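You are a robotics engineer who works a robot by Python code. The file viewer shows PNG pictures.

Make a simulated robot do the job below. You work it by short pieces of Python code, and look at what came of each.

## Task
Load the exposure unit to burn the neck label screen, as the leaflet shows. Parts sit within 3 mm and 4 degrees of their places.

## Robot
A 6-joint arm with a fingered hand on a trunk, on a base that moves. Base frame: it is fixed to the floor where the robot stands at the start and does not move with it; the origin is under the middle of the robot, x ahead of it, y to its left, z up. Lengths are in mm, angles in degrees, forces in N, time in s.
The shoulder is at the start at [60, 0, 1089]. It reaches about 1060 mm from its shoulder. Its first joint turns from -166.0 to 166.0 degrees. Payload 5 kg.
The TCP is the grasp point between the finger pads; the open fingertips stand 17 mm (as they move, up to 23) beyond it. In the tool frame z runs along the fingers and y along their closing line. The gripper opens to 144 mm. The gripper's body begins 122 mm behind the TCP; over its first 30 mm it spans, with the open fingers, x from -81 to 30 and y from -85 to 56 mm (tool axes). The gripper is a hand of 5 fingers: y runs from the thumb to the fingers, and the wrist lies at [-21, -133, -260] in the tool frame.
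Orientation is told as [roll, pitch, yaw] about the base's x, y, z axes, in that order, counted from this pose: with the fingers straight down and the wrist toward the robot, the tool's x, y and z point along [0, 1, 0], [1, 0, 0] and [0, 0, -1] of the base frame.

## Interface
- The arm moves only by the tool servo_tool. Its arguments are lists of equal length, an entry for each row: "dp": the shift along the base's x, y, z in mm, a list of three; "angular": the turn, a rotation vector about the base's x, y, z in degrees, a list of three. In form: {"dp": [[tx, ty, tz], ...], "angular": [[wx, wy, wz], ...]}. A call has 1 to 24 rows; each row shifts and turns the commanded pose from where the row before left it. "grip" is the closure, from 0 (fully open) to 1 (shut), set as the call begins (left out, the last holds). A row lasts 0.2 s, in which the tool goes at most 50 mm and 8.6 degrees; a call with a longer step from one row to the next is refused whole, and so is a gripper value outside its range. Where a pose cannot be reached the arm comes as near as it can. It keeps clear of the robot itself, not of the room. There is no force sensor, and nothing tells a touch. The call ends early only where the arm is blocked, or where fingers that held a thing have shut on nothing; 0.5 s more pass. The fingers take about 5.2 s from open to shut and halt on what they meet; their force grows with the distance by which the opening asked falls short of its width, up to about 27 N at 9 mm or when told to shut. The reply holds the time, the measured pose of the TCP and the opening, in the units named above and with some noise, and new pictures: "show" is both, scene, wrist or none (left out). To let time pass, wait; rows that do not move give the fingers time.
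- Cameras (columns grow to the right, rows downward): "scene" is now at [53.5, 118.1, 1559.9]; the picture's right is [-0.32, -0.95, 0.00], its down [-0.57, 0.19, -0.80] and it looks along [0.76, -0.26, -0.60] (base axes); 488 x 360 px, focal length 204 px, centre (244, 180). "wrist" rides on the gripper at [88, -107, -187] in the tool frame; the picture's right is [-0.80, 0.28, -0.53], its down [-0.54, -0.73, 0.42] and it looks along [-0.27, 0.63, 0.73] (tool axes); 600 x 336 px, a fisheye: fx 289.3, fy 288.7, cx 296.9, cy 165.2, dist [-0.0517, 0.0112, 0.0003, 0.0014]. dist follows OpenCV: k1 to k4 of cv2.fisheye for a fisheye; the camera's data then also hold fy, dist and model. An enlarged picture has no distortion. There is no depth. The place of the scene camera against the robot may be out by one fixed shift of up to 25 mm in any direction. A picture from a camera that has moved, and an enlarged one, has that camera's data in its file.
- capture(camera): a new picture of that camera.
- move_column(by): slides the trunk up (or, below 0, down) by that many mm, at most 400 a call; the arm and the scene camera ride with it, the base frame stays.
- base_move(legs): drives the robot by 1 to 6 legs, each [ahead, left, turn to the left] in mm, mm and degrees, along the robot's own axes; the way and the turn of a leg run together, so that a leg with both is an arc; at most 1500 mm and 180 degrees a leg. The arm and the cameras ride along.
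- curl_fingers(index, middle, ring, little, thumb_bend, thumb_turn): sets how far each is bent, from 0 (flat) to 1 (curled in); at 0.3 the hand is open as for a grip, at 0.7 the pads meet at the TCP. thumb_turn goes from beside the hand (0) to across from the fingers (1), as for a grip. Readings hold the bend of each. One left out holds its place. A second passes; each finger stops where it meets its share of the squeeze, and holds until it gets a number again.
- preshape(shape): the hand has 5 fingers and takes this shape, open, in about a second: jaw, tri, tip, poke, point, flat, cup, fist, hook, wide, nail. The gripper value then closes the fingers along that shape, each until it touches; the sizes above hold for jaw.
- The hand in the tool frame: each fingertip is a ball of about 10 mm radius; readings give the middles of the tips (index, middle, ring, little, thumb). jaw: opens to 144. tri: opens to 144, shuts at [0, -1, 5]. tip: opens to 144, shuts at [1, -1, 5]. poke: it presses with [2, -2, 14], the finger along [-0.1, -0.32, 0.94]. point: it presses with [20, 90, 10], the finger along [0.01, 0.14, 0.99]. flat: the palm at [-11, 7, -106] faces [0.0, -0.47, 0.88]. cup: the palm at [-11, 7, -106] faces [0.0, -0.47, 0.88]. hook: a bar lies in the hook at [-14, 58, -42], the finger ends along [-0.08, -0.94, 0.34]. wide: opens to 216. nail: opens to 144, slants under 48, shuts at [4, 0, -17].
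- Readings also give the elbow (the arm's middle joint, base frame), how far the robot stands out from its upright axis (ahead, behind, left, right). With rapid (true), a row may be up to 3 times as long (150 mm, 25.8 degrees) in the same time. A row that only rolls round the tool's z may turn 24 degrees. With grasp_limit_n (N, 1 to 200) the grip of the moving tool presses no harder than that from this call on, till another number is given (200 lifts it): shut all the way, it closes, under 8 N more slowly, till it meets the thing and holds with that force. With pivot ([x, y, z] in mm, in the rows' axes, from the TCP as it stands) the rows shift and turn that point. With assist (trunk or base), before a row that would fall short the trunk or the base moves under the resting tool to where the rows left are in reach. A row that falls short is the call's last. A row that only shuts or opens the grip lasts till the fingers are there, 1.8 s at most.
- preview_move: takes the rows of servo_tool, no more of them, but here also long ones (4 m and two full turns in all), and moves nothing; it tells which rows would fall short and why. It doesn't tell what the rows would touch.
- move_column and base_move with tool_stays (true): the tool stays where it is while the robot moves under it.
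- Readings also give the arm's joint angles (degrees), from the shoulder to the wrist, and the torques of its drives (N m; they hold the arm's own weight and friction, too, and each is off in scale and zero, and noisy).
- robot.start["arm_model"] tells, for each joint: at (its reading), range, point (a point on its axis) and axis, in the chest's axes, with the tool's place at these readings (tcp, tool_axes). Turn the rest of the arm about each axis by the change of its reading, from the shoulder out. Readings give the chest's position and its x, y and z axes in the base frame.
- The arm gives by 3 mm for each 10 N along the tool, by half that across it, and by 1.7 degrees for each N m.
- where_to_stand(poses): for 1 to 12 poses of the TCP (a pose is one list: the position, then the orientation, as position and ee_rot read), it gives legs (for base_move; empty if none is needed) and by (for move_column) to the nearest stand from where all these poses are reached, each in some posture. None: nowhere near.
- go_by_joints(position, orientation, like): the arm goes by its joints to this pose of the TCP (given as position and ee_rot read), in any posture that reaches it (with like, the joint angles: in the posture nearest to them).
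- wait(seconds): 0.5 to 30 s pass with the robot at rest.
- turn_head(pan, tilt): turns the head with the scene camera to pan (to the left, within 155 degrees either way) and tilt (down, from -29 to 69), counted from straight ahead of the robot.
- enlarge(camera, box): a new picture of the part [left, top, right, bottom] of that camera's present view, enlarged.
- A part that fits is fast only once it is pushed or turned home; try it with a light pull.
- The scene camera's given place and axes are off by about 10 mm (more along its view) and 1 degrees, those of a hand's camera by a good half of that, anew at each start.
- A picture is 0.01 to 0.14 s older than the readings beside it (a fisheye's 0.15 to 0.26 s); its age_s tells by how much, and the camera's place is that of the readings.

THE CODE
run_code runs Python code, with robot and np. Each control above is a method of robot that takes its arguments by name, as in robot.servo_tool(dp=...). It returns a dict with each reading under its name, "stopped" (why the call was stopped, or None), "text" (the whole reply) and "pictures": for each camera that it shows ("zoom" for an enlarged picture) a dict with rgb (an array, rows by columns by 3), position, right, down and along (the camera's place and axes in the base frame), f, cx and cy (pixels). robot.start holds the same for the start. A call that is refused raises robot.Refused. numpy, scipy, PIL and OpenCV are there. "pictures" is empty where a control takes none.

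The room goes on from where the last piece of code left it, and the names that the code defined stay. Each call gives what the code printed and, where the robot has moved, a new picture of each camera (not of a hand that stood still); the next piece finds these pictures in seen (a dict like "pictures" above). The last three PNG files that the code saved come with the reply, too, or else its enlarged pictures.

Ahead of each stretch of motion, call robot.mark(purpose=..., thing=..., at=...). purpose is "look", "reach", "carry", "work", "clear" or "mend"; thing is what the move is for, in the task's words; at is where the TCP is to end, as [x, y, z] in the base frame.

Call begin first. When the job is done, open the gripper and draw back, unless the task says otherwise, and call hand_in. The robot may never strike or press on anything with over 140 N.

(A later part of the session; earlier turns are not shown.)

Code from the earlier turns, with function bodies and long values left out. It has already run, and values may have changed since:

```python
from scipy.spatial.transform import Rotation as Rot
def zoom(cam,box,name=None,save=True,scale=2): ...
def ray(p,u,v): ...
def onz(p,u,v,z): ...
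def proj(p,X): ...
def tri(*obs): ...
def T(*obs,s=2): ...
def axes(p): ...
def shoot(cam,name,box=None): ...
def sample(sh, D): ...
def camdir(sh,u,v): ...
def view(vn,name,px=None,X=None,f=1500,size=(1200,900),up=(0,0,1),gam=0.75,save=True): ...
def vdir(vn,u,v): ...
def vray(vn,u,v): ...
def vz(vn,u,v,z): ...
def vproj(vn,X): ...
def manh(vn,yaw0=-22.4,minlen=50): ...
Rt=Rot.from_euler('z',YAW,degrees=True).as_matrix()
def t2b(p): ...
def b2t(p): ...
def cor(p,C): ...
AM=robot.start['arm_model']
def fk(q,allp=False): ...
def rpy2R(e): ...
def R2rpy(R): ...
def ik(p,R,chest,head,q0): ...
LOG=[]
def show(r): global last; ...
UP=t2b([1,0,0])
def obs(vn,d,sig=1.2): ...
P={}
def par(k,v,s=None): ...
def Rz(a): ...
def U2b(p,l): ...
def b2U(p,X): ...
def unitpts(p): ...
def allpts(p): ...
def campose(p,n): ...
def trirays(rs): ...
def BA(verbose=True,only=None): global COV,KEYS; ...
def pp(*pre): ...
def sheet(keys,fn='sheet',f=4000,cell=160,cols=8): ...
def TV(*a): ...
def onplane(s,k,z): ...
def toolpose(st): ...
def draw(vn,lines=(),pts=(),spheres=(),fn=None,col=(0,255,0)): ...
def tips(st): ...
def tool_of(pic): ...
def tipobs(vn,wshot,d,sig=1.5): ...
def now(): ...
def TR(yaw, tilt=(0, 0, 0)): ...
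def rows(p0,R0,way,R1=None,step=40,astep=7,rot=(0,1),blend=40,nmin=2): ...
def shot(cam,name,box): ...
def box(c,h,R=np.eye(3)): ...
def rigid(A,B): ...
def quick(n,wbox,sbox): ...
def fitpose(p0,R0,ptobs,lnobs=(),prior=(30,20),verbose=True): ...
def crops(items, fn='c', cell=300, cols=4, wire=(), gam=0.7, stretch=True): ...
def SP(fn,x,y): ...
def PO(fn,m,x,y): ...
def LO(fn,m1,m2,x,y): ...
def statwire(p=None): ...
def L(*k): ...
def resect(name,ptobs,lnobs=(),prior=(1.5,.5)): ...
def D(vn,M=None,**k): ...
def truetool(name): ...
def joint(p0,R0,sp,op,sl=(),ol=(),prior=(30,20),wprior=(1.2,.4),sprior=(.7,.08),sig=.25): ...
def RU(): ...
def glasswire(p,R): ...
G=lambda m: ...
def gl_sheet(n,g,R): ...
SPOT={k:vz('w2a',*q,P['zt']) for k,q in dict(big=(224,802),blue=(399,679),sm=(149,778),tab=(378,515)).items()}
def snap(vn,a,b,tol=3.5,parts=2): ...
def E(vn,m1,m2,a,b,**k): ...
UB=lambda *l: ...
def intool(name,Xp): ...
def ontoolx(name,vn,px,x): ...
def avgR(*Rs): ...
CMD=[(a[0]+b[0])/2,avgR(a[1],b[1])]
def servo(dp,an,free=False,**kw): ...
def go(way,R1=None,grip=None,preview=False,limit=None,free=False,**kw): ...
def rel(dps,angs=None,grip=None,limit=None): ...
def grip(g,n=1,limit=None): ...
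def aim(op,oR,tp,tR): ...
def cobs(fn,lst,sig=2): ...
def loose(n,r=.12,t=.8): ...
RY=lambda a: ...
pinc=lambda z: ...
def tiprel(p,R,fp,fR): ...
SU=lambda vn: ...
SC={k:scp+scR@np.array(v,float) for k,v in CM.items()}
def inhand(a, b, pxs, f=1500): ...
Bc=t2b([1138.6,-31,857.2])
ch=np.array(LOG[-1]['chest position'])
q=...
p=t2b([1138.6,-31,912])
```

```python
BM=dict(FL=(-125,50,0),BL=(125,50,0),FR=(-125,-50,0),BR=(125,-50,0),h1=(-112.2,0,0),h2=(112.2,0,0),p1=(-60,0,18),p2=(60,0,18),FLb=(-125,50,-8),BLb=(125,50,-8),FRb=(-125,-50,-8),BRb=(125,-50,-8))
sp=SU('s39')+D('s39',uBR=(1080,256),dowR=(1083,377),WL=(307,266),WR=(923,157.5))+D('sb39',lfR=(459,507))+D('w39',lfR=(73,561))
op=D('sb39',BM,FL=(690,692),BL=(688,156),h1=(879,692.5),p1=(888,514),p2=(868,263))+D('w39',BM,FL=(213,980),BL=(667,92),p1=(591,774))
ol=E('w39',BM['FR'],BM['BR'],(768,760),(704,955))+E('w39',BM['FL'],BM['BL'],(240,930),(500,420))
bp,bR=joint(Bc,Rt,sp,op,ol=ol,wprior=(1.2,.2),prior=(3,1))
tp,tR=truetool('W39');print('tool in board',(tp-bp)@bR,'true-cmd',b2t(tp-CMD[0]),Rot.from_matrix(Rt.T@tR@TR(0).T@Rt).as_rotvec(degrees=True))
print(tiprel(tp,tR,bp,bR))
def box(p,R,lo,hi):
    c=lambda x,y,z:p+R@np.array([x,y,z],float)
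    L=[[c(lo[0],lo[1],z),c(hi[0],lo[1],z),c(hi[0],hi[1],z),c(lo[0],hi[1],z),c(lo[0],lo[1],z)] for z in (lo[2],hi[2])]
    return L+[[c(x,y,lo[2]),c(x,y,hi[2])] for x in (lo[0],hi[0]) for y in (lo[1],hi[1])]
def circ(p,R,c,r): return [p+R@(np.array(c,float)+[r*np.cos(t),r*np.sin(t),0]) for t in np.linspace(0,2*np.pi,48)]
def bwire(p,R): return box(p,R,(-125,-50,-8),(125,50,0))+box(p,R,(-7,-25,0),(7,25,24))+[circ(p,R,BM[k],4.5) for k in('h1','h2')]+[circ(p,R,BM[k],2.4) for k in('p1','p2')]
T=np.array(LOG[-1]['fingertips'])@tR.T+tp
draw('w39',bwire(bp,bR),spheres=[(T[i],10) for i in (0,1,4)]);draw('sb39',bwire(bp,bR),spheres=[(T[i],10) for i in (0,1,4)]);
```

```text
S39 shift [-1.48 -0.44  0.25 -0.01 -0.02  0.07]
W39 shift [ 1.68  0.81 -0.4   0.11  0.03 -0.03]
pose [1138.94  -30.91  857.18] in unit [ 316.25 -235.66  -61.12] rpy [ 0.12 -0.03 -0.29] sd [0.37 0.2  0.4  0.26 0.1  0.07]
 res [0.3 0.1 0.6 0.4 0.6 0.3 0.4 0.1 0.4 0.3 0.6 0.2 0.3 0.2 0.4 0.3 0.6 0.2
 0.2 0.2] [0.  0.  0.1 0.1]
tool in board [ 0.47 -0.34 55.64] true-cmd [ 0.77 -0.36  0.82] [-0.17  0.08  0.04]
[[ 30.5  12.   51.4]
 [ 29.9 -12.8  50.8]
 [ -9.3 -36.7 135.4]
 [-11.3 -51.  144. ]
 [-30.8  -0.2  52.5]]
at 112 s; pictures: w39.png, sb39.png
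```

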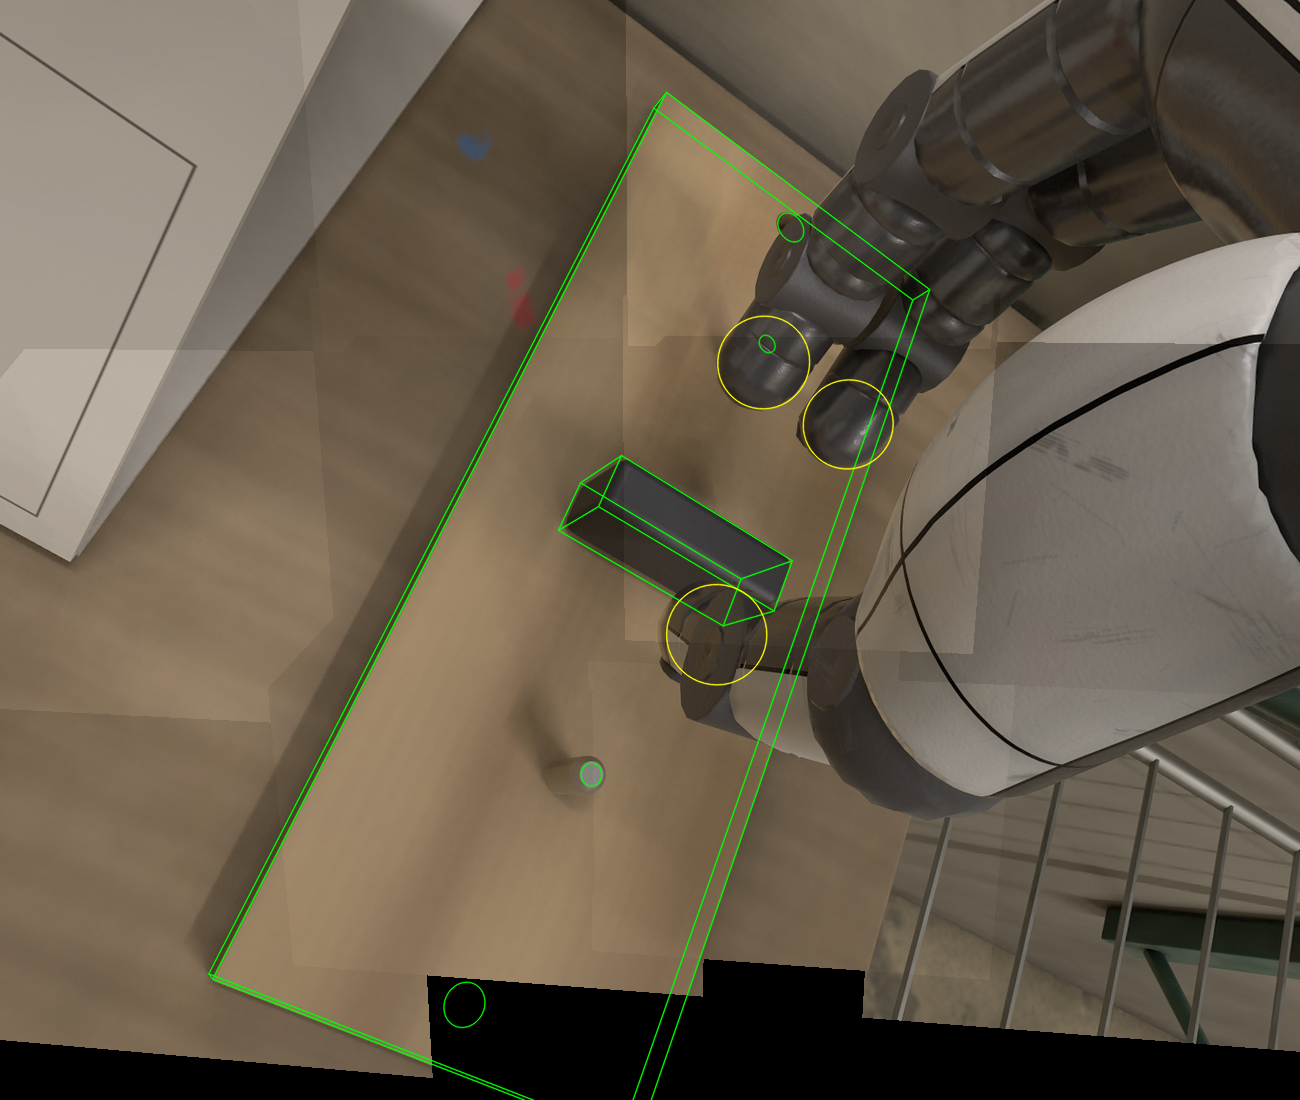

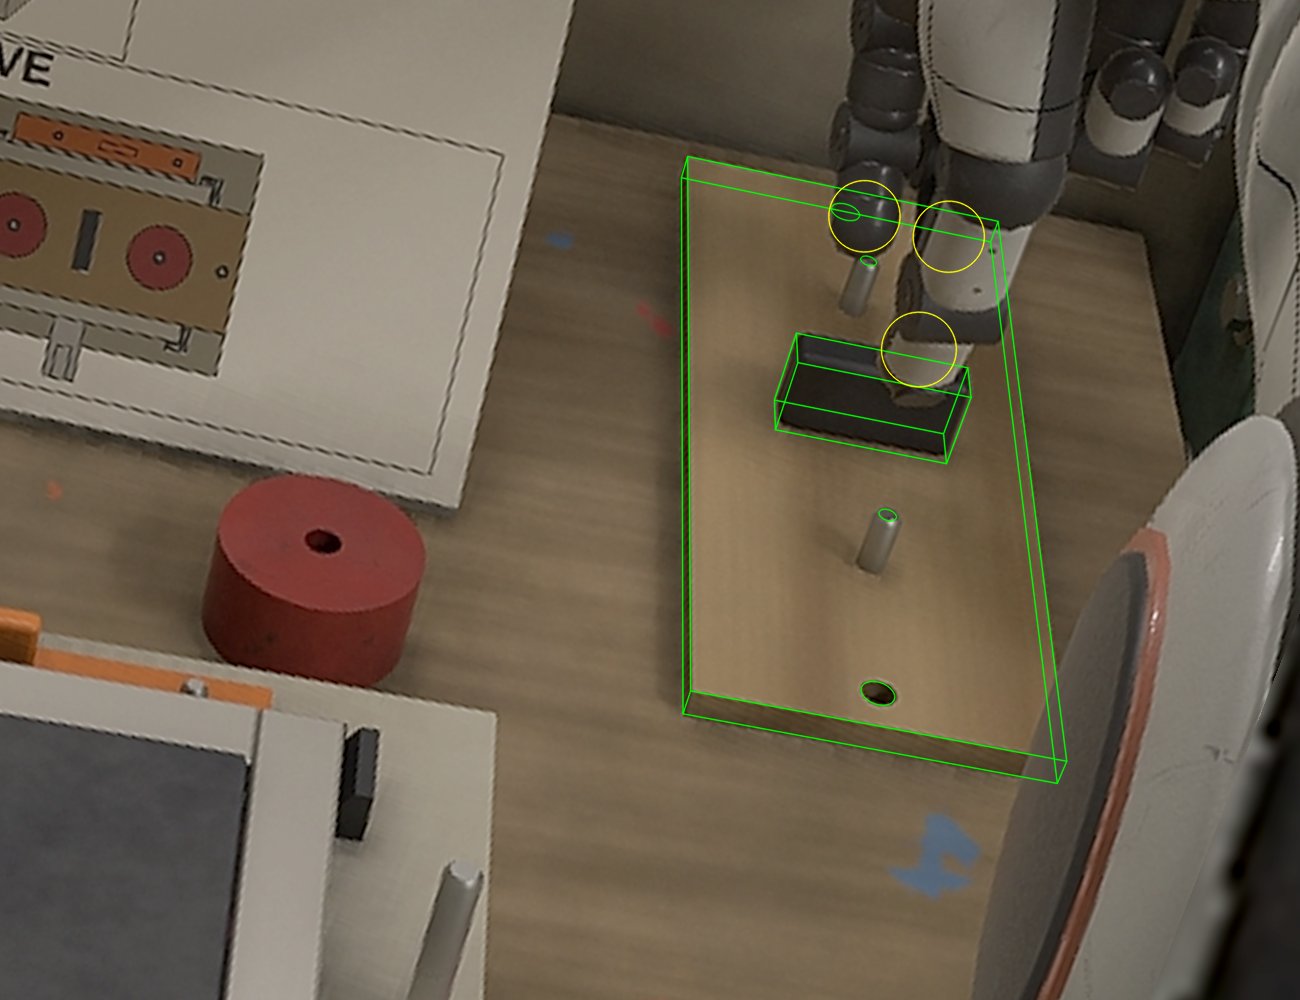

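```python
p=CMD[0]+t2b([-0.3,0.3,-35.3])
r=go([p],TR(-0.2,(0,-1.5,0)),grip=1-22/144,step=12)
dz=r['position'][2]-CMD[0][2]
if dz<3.5:
    grip(1.0,1,limit=200)
quick('40',[130,60,400,336],[205,150,255,205])
view('w40','W40',X=Bc,f=1000,size=(1300,1100),up=None)
view('sb40','S40',X=t2b([1090,30,857]),f=3600,size=(1300,1000),up=UP);
```

```text
stop None t 114.0 pos [1048.9, -443.5, 877.9] tab [1138.4  -30.2  877.9] rot [-0.3, -1.4, -21.6] w 21.8 tri
  q [10.0, 43.1, 0.0, 61.2, -2.1, 43.8, -26.3] tq [-0.03, -36.06, 0.77, -16.71, 0.35, -1.89, 0.06] chest [274.1, -39.4, 968.3] base [272.9, -32.2, -21.1]
  tips [[12.0, 20.8, 6.1], [-11.4, 20.4, 5.1], [-34.9, -9.1, -79.0], [-51.0, -12.2, -88.1], [0.0, -22.2, 4.5]] bend [0.64, 0.64, 0.95, 0.96, 0.64, 1.0]
  cmd [1138.3  -30.7  876.7] read-cmd [0.11 0.5  1.2 ] cam-cmd [0.4  0.61 1.29] rot [-0.28  0.14  0.02]
stop None t 115.3 pos [1049.0, -443.4, 877.4] tab [1138.5  -30.1  877.4] rot [-0.2, -1.6, -21.8] w 9.4 tri
  q [10.0, 43.1, 0.0, 61.3, -2.1, 43.7, -26.2] tq [0.51, -36.88, 0.4, -17.58, 0.53, -1.99, 0.07] chest [274.1, -39.4, 968.2] base [272.9, -32.2, -21.1]
  tips [[13.3, 14.8, 5.6], [-12.3, 15.2, 4.8], [-35.5, -9.6, -86.0], [-51.1, -9.8, -94.4], [0.0, -15.8, 4.3]] bend [0.67, 0.68, 0.98, 0.99, 0.68, 1.0]
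  cmd [1138.3  -30.7  876.7] read-cmd [0.16 0.63 0.7 ] cam-cmd [0.5 0.7 1.2] rot [-0.19 -0.02 -0.18]
at 115 s; pictures: scene, wrist, w40.png, sb40.png
```

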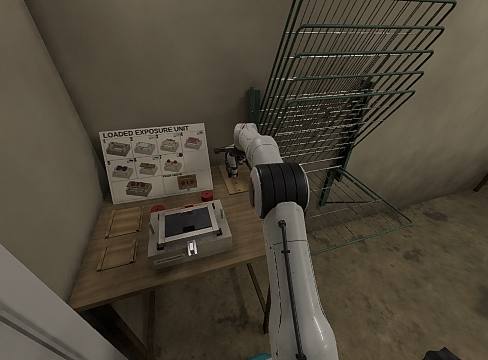

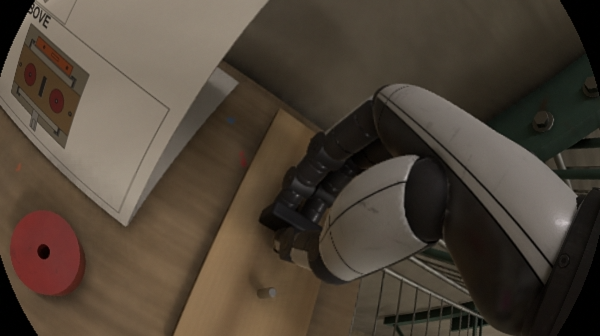

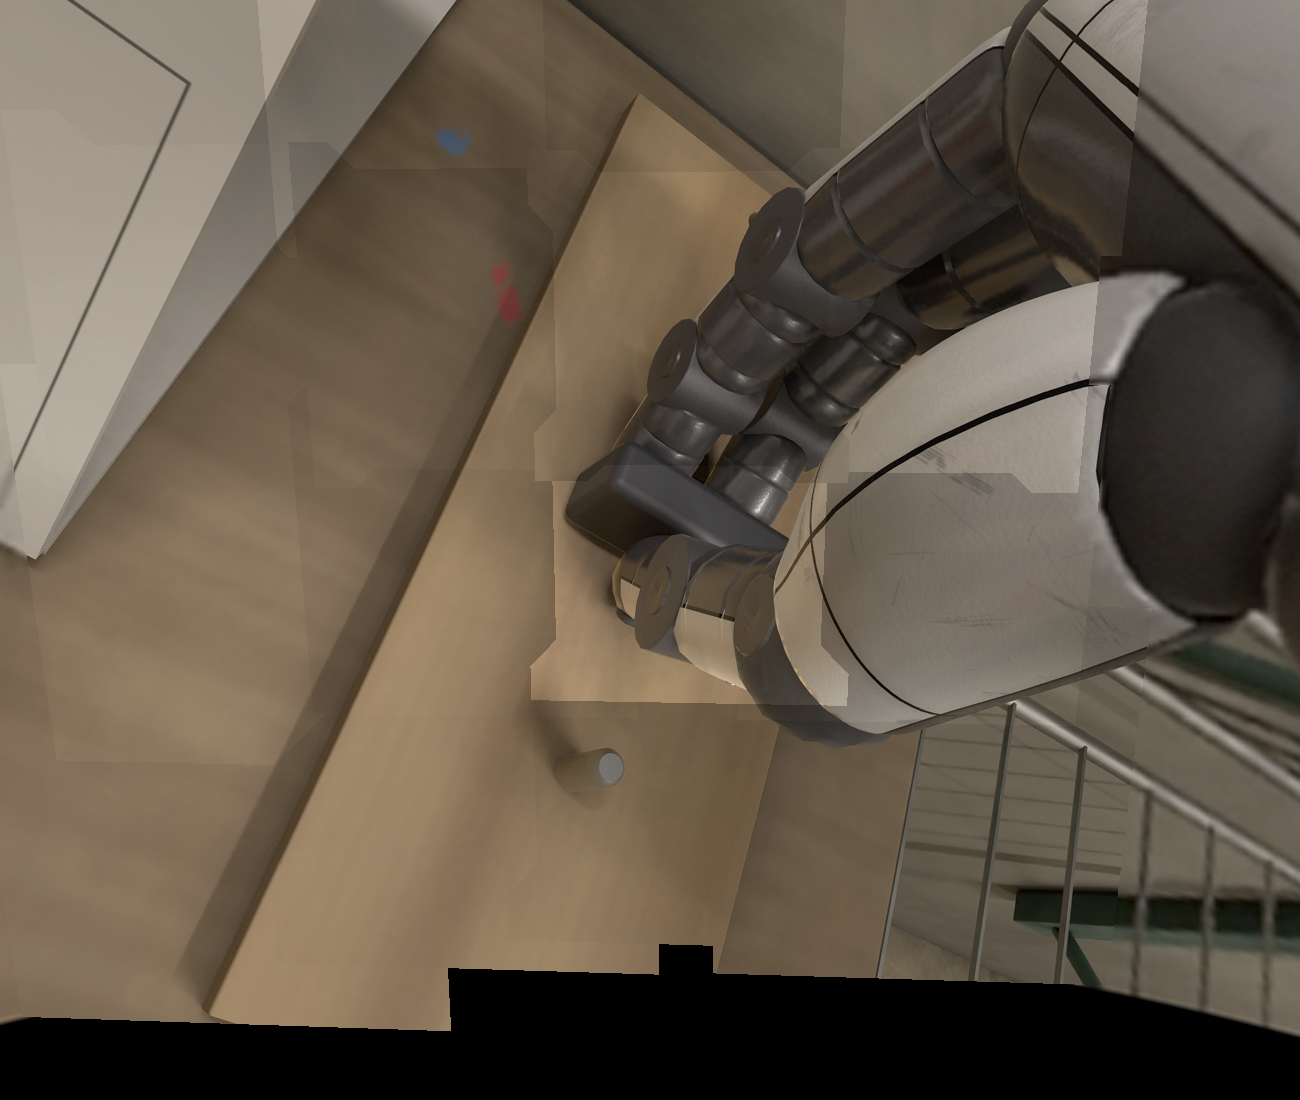

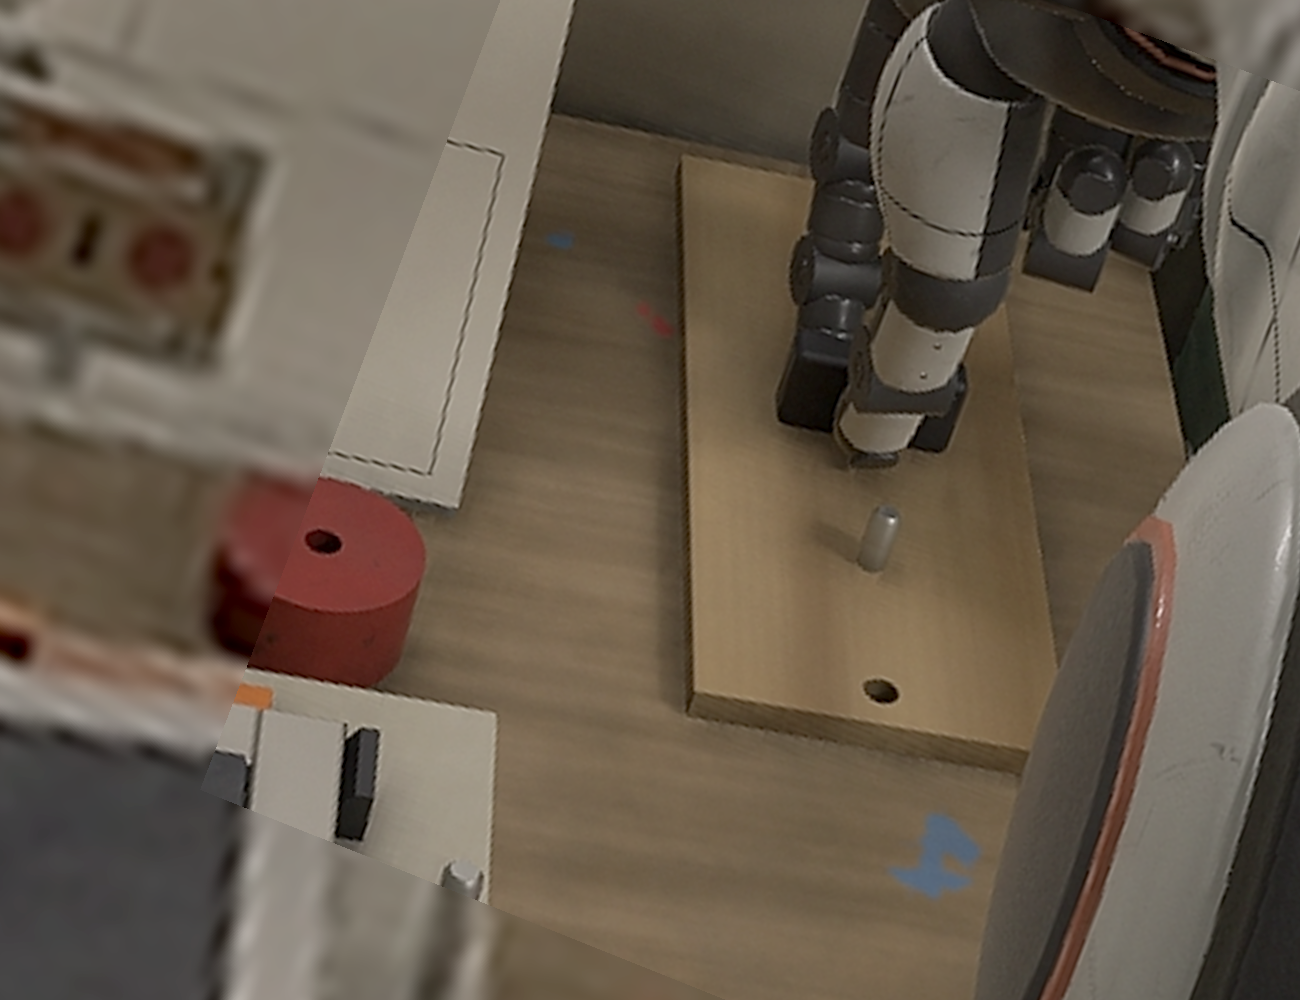

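```python
robot.mark(purpose='carry',thing='board',at=UB(0,0,52.5).tolist())
go([CMD[0]+t2b([-5,0,30])],step=10)
quick('41',[130,60,400,336],[195,150,255,212])
view('w41','W41',X=Bc+t2b([-5,0,30]),f=1000,size=(1300,1100),up=None)
view('sb41','S41',X=t2b([1090,30,857]),f=3600,size=(1300,1000),up=UP);
```

```text
stop None t 116.9 pos [1046.6, -441.9, 906.8] tab [1135.7  -29.6  906.8] rot [-0.3, -1.5, -21.7] w 9.1 tri
  q [10.0, 41.4, 0.0, 60.0, -3.7, 47.3, -26.4] tq [0.52, -36.79, 0.6, -18.46, 0.41, -1.87, -0.02] chest [274.2, -39.4, 968.2] base [272.9, -32.2, -21.1]
  tips [[13.3, 14.8, 5.6], [-12.3, 15.2, 4.8], [-35.0, -6.3, -93.0], [-52.3, -7.7, -100.7], [0.0, -15.8, 4.3]] bend [0.68, 0.68, 1.0, 1.0, 0.68, 1.0]
  cmd [1133.3  -30.7  906.7] read-cmd [2.38 1.15 0.1 ] cam-cmd [0.76 1.29 1.36] rot [-0.27  0.02 -0.08]
at 117 s; pictures: scene, wrist, w41.png, sb41.png
```

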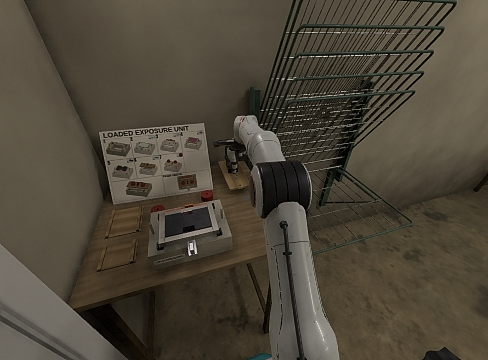

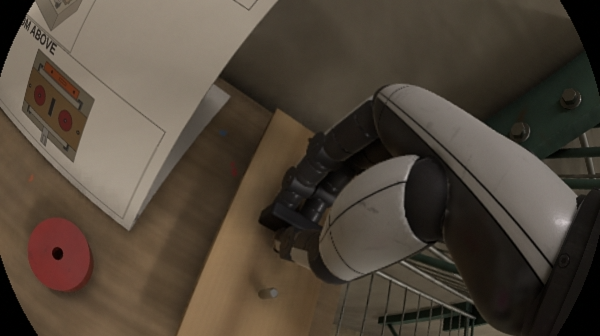

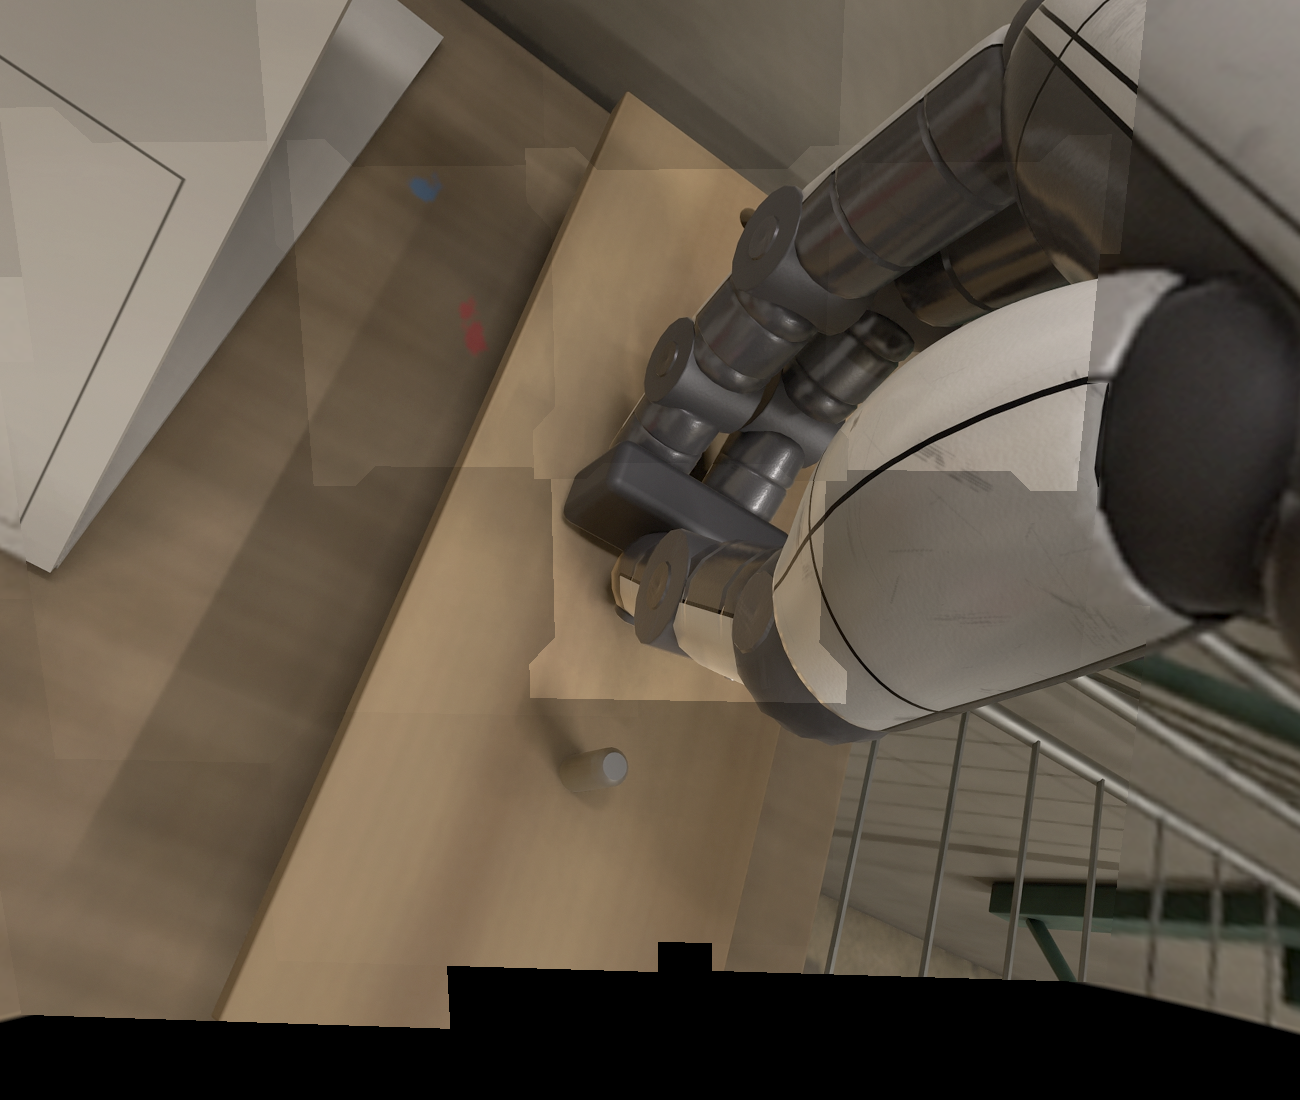

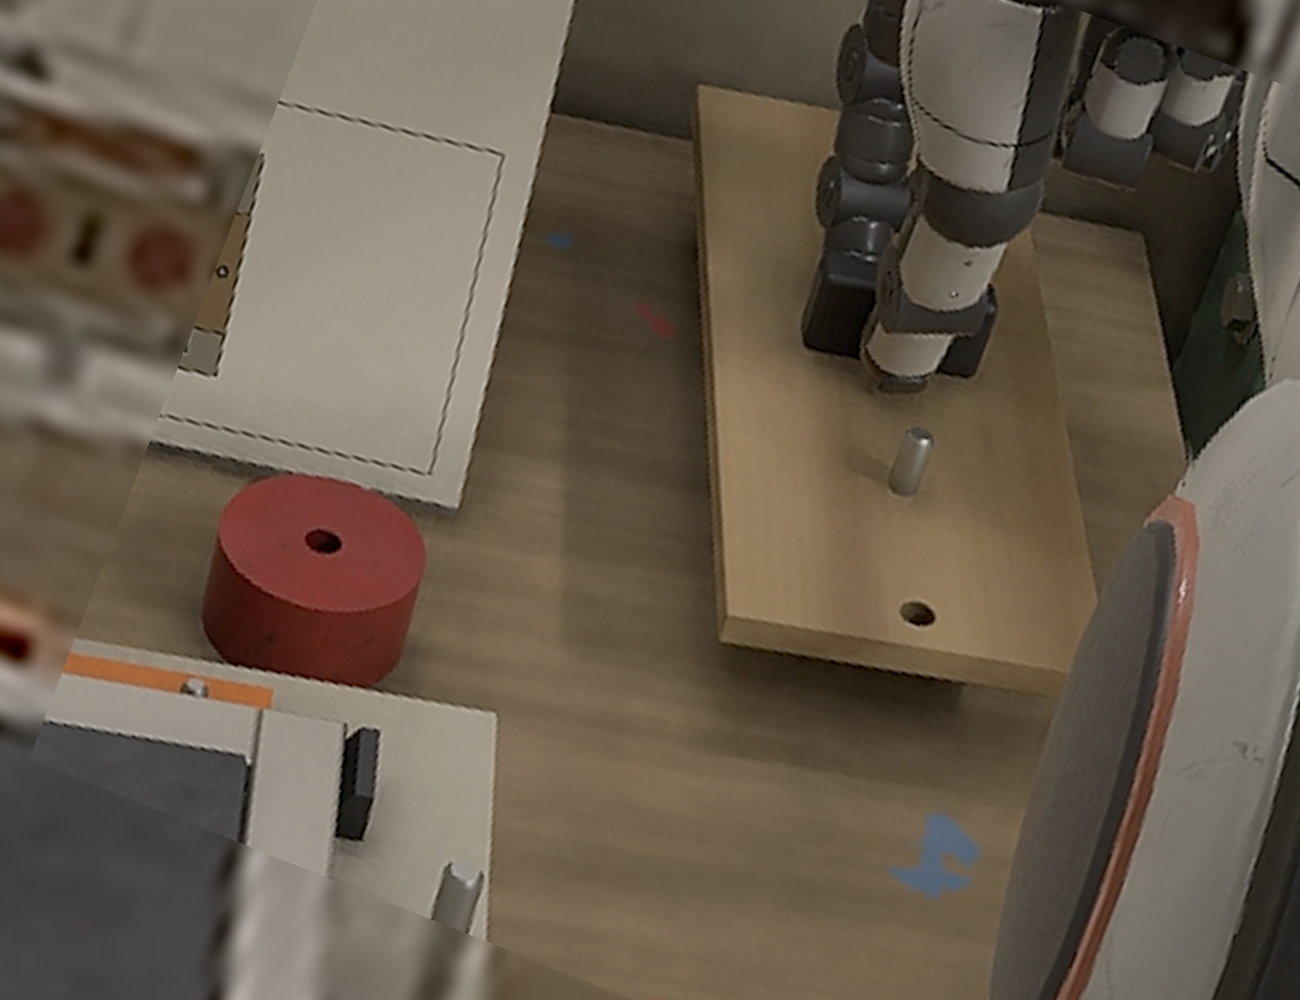

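```python
SPOT.update(lfc=vz('w39',0,0,0)*0+trirays([vray('w39',195,166),vray('sb39',502,156)])[0])
sp=D('sb41',lfR=(459,507),WR=(322.5,541),uBR=(496,714),lfc=(502,156))+D('w41',lfR=(51,573),lfc=(184,180))
op=D('sb41',BM,FL=(727,617),BL=(699,86),h1=(917.5,614),p1=(921,434))+D('w41',BM,BL=(628,92),p1=(614.5,766))
ol=E('w41',BM['FR'],BM['BR'],(778,740),(727,960))+E('w41',BM['FL'],BM['BL'],(225,1010),(455,485))
bp1,bR1=joint(bp+t2b([-5,0,30]),bR,sp,op,ol=ol,wprior=(1.2,.15),prior=(3,3))
tp,tR=truetool('W41');print('tool in board',(tp-bp1)@bR1,'true-cmd',b2t(tp-CMD[0]))
BT=RU()@Rz(90)
pT,RT=aim(bp1,bR1,UB(0,0,46.9+8+12),BT);print(b2t(pT),R2rpy(RT))
way=[t2b([1060,-25,990]),t2b([950,30,1025]),t2b([b2t(pT)[0],b2t(pT)[1],1030]),pT]
dp,an=go(way,RT,preview=True,step=30,astep=7,rot=(.25,.9),blend=50)
p,R=CMD[0].copy(),CMD[1].copy();G=(CMD[1].T@(bp1-CMD[0]),CMD[1].T@bR1)
for d,w in zip(dp,an):
    p=p+d;R=Rot.from_rotvec(np.radians(w)).as_matrix()@R
    c=np.array([b2t(p+R@G[0]+R@G[1]@np.array(BM[k])) for k in('FLb','FRb','BLb','BRb')])
    print(b2t(p).round(0),'u',c[:,0].min().round(),c[:,0].max().round(),'v',c[:,1].min().round(),c[:,1].max().round(),'z',c[:,2].min().round(),'wrist',b2t(p+R@[-21,-133,-260]).round())
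```

```text
S41 shift [-0.3  -0.44  0.06  0.03  0.01  0.04]
W41 shift [-0.27  0.52 -1.13 -0.09 -0.04  0.03]
pose [1134.98  -29.87  887.08] in unit [ 312.28 -234.62  -31.21] rpy [-0.72  0.47  0.9 ] sd [0.45 0.19 0.42 0.28 0.11 0.08]
 res [0.5 0.2 0.5 0.2 0.2 0.5 0.3 0.1 0.2 0.2 0.  0.1] [ 0.2  0.1 -0.2 -0. ]
tool in board [-1.18  0.51 20.06] true-cmd [0.65 1.57 0.45]
[ 823.55  202.64 1004.78] [ 0.74 -1.96 67.48]
23 rows every row is in reach
[1131.  -31.  910.] u 1007.0 1258.0 v -82.0 22.0 z 880.0 wrist [ 991.  -51. 1166.]
[1123.  -30.  918.] u 999.0 1250.0 v -81.0 23.0 z 889.0 wrist [ 983.  -50. 1175.]
[1110.  -29.  933.] u 986.0 1238.0 v -80.0 24.0 z 904.0 wrist [ 970.  -49. 1189.]
[1095.  -28.  951.] u 971.0 1222.0 v -79.0 25.0 z 921.0 wrist [ 955.  -48. 1207.]
[1079.  -26.  967.] u 954.0 1206.0 v -77.0 27.0 z 938.0 wrist [ 939.  -46. 1224.]
[1061.  -21.  982.] u 937.0 1188.0 v -73.0 31.0 z 952.0 wrist [ 921.  -42. 1238.]
[1042.  -15.  993.] u 915.0 1172.0 v -73.0 46.0 z 964.0 wrist [ 903.  -44. 1250.]
[1022.   -6. 1002.] u 891.0 1156.0 v -78.0 69.0 z 973.0 wrist [ 888.  -51. 1258.]
[1002.    4. 1009.] u 869.0 1137.0 v -81.0 92.0 z 979.0 wrist [ 874.  -57. 1265.]
[ 982.   15. 1015.] u 849.0 1117.0 v -82.0 114.0 z 986.0 wrist [ 863.  -62. 1271.]
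[ 963.   27. 1020.] u 831.0 1096.0 v -80.0 137.0 z 991.0 wrist [ 854.  -63. 1276.]
[ 945.   42. 1023.] u 817.0 1075.0 v -73.0 161.0 z 995.0 wrist [ 848.  -61. 1280.]
[ 929.   59. 1026.] u 807.0 1053.0 v -63.0 185.0 z 997.0 wrist [ 845.  -55. 1282.]
[ 915.   78. 1026.] u 799.0 1031.0 v -50.0 209.0 z 998.0 wrist [ 845.  -46. 1282.]
[ 901.   96. 1027.] u 794.0 1008.0 v -35.0 231.0 z 999.0 wrist [ 847.  -35. 1283.]
[ 887.  115. 1027.] u 791.0 984.0 v -17.0 252.0 z 999.0 wrist [ 849.  -22. 1283.]
[ 874.  134. 1028.] u 789.0 958.0 v 2.0 270.0 z 1000.0 wrist [ 852.   -7. 1283.]
[ 860.  153. 1029.] u 788.0 931.0 v 23.0 287.0 z 1001.0 wrist [ 856.   10. 1284.]
[ 846.  172. 1029.] u 788.0 902.0 v 46.0 302.0 z 1001.0 wrist [ 859.   29. 1284.]
[ 832.  191. 1030.] u 781.0 881.0 v 68.0 318.0 z 1002.0 wrist [ 854.   48. 1285.]
[ 824.  202. 1020.] u 773.0 873.0 v 79.0 329.0 z 993.0 wrist [ 845.   60. 1275.]
[ 824.  203. 1009.] u 772.0 873.0 v 79.0 330.0 z 981.0 wrist [ 845.   60. 1264.]
[ 824.  203. 1005.] u 772.0 873.0 v 79.0 330.0 z 977.0 wrist [ 845.   60. 1260.]
at 117 s; pictures: scene, wrist
```

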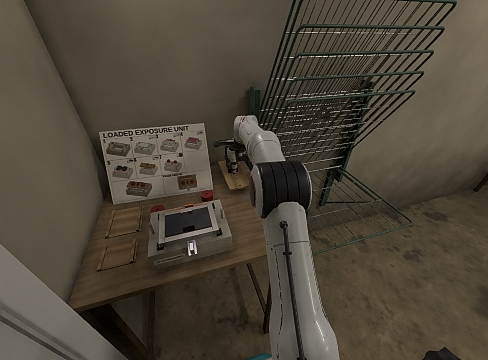

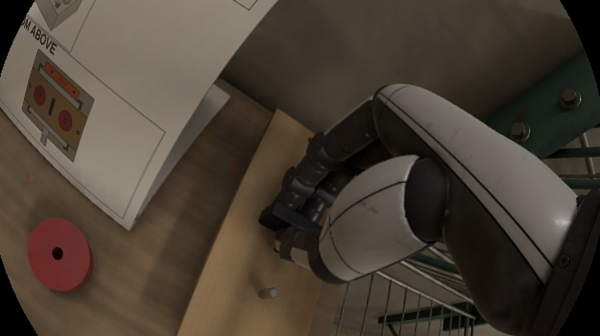

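```python
go(way,RT,step=30,astep=7,rot=(.25,.9),blend=50)
quick('42',[110,60,400,336],[135,185,250,280])
view('w42','W42',X=UB(0,0,50),f=900,size=(1300,1100),up=None)
view('s42','S42',X=UB(0,0,10),f=2700,size=(1300,1000),up=UP);
```

```text
stop None t 122.5 pos [842.1, -112.2, 1005.3] tab [ 825.   202.8 1005.3] rot [0.4, -2.2, 67.3] w 9.1 tri
  q [0.9, 11.0, 0.0, 91.1, 10.4, 96.5, -126.3] tq [0.29, -22.59, 0.72, -15.75, 2.73, 1.46, 0.03] chest [274.7, -38.0, 968.3] base [272.9, -32.2, -21.1]
  tips [[13.3, 14.8, 5.6], [-12.3, 15.2, 4.8], [-35.0, -6.3, -93.0], [-52.3, -7.7, -100.7], [0.0, -15.8, 4.3]] bend [0.68, 0.68, 1.0, 1.0, 0.68, 1.0]
  cmd [ 823.55  202.64 1004.78] read-cmd [1.43 0.16 0.52] cam-cmd [ 1.51 -1.72  0.45] rot [ 0.12 -0.35 -0.17]
at 123 s; pictures: scene, wrist, w42.png, s42.png
```

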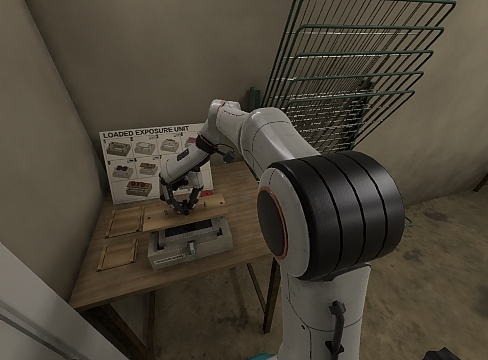

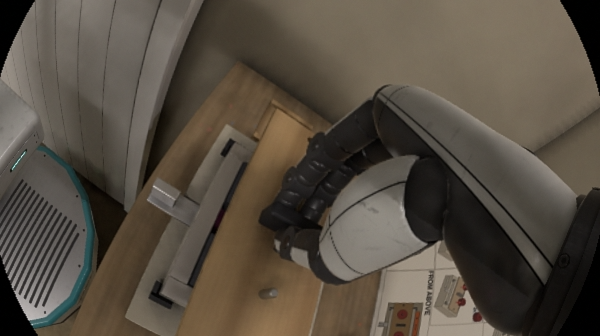

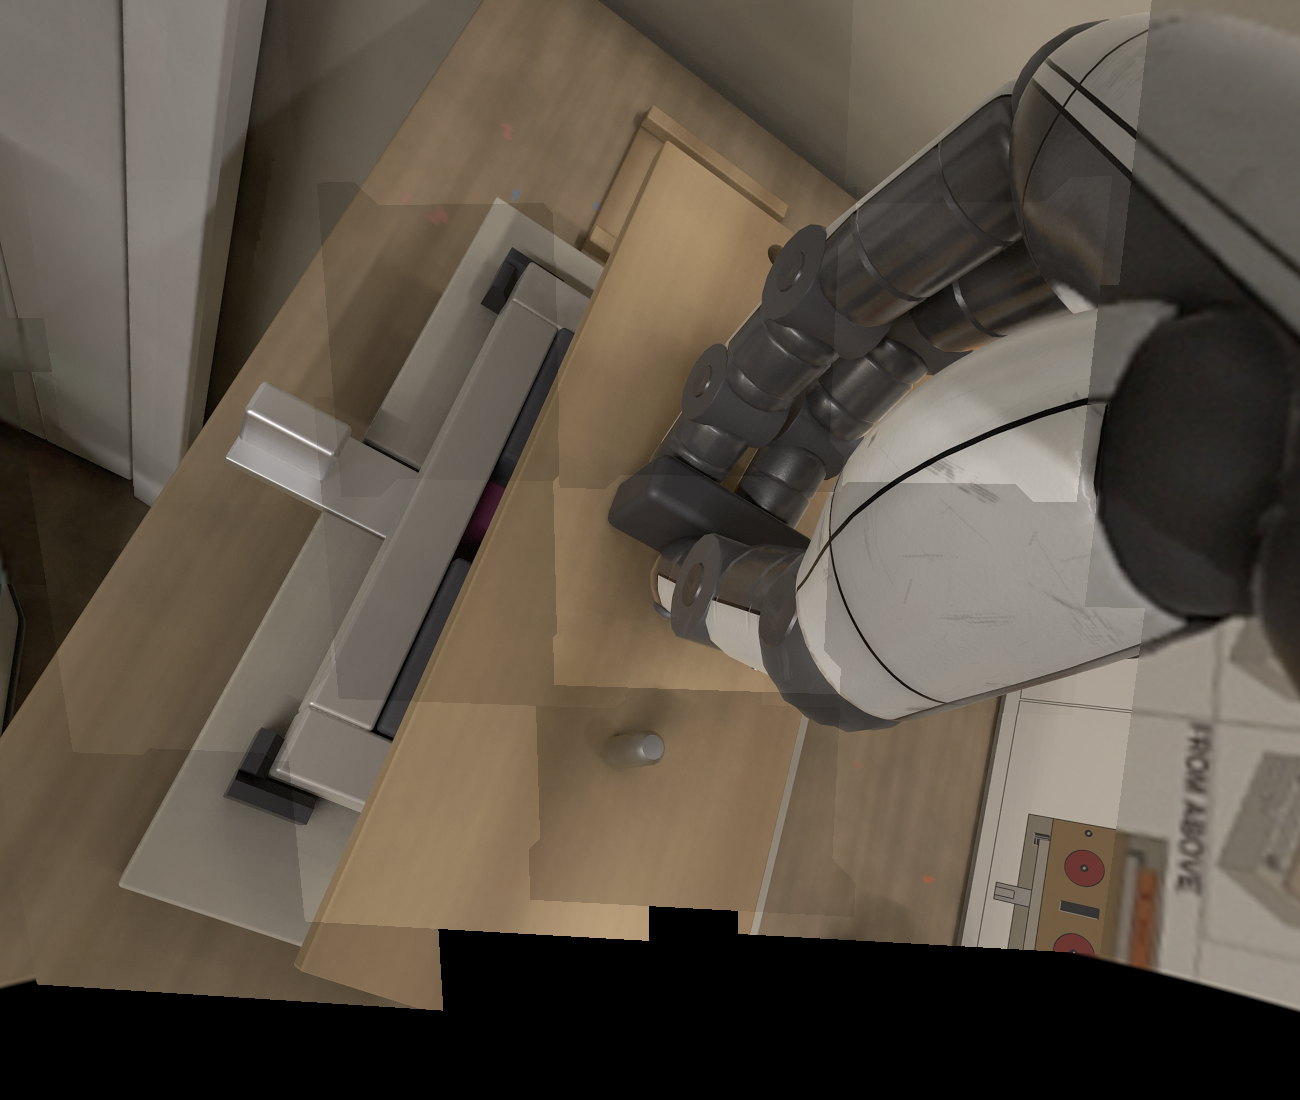

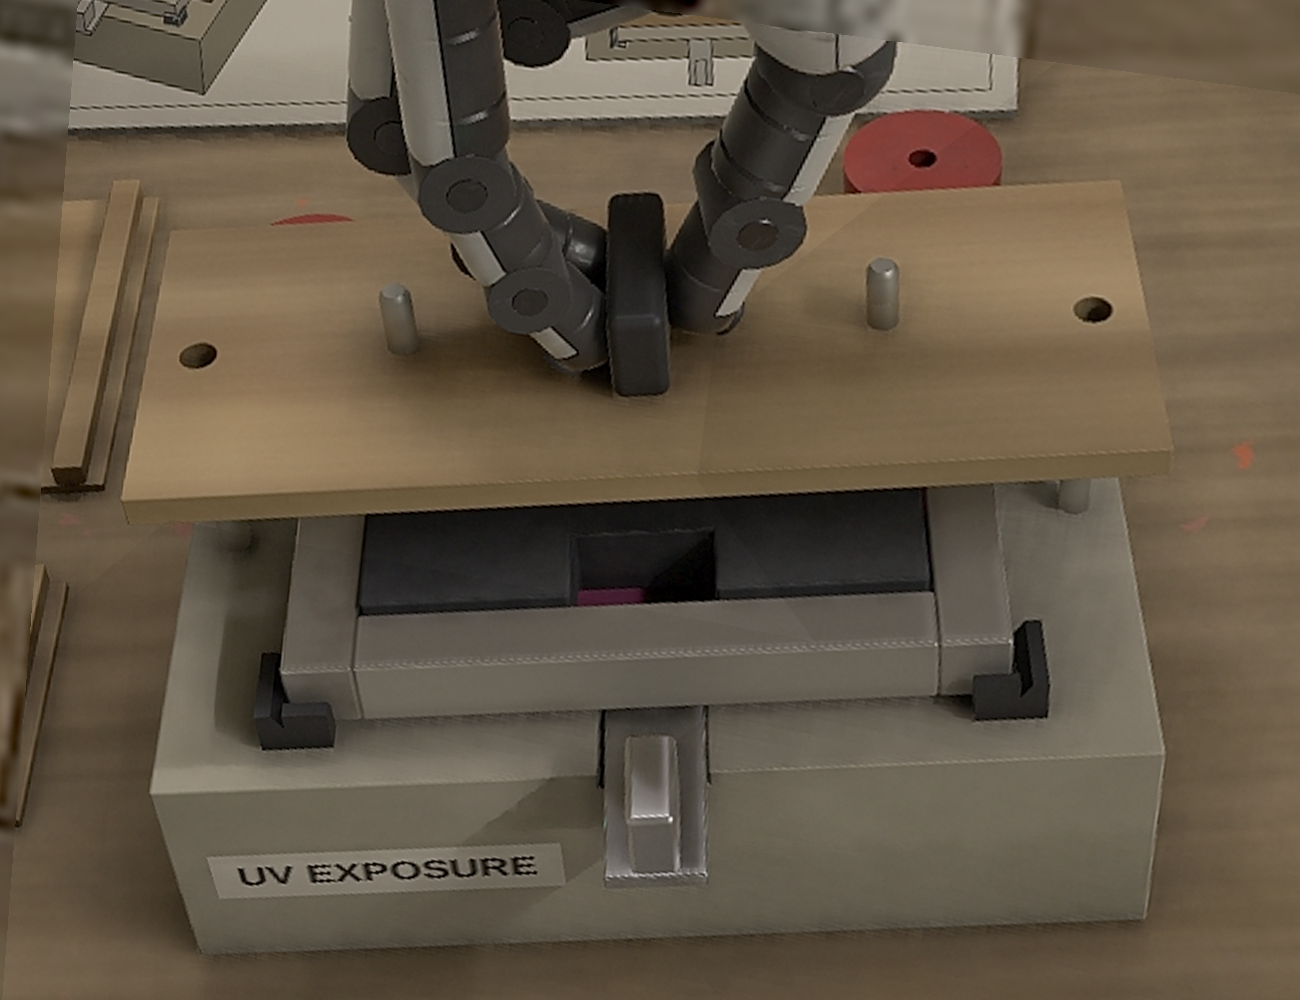

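```python
def SU2(vn): return D(vn,uFL=(151,795),uFR=(1165,753),uFLb=(203,954),uFRb=(1145,917),WR=(923,158))
sp=SU2('s42')+D('w42',uFL=(498,198),uFR=(121,885))+D('w42',SC,cFR=(273,773),cFL=(531,262))+D('s42',SC,cFL=(281,673),cFR=(1012,641))
sl=E('w42','uFL','uFR',(135,860),(315,530))+E('w42','uFL','uFR',(372,432),(490,213))+E('w42','uFR','uBR',(135,890),(290,942))+E('w42','uFL','uBL',(505,203),(595,262))
op=D('s42',BM,BL=(122,500),FL=(1173,448),FR=(1120,180),BR=(171,231),h2=(197.7,355.5),h1=(1093,309.5),p2=(394.5,289),p1=(883,263.5))+D('w42',BM,BL=(667,141),FL=(302,970),p1=(652,746))
ol=E('w42',BM['FR'],BM['BR'],(801,725),(753,925))+E('w42',BM['FL'],BM['BL'],(310,950),(500,520),tol=2)+E('w42',BM['FL'],BM['FR'],(315,974),(425,1007))+E('s42',BM['BLb'],BM['FLb'],(370,514),(915,487),tol=4)
bp2,bR2=joint(UB(0,0,67),BT,sp,op,sl=sl,ol=ol,wprior=(1,.15),prior=(5,3))
def rep(p,R): print({k:b2U(P,p+R@np.array(BM[k])).round(2) for k in('h1','h2','p1','p2')})
rep(bp2,bR2);X=allpts(P);print(b2U(P,X['dowR']),b2U(P,X['dowL']))
tp,tR=truetool('W42');print('tool in board',(tp-bp2)@bR2,'true-cmd',b2t(tp-CMD[0]))
draw('w42',bwire(bp2,bR2));draw('s42',bwire(bp2,bR2),pts=[X['dowL'],X['dowR']]);
```

```text
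S42 shift [-0.61 -0.05  0.23  0.01  0.03  0.03]
W42 shift [-0.73  0.97 -0.24  0.13  0.07 -0.02]
pose [824.35 203.11 985.57] in unit [ 1.85 -1.38 67.28] rpy [ 0.39  0.17 90.1 ] sd [0.2  0.14 0.25 0.1  0.16 0.08]
 res [0.2 0.2 0.3 0.7 0.4 0.6 0.8 0.8 0.5 0.7 0.5 0.3 0.2 0.1 0.2 0.1 0.1 0.6
 0.7 0.1 0.6 0.4] [-0.1 -0.2 -0.1  0.1 -0.4 -0.4  0.1  0.1  0.2  0.2 -0.   0.   0.1  0.2
 -0.6 -0.5]
{'h1': array([   2.05, -113.58,   67.62]), 'h2': array([  1.64, 110.82,  66.94]), 'p1': array([  2.08, -61.32,  85.46]), 'p2': array([ 1.86, 58.68, 85.09])}
[   0.   -112.22   46.86] [  0.   112.22  46.86]
tool in board [-0.89  0.35 19.57] true-cmd [ 0.59 -0.36  0.37]
at 123 s; pictures: w42.png, s42.png
```

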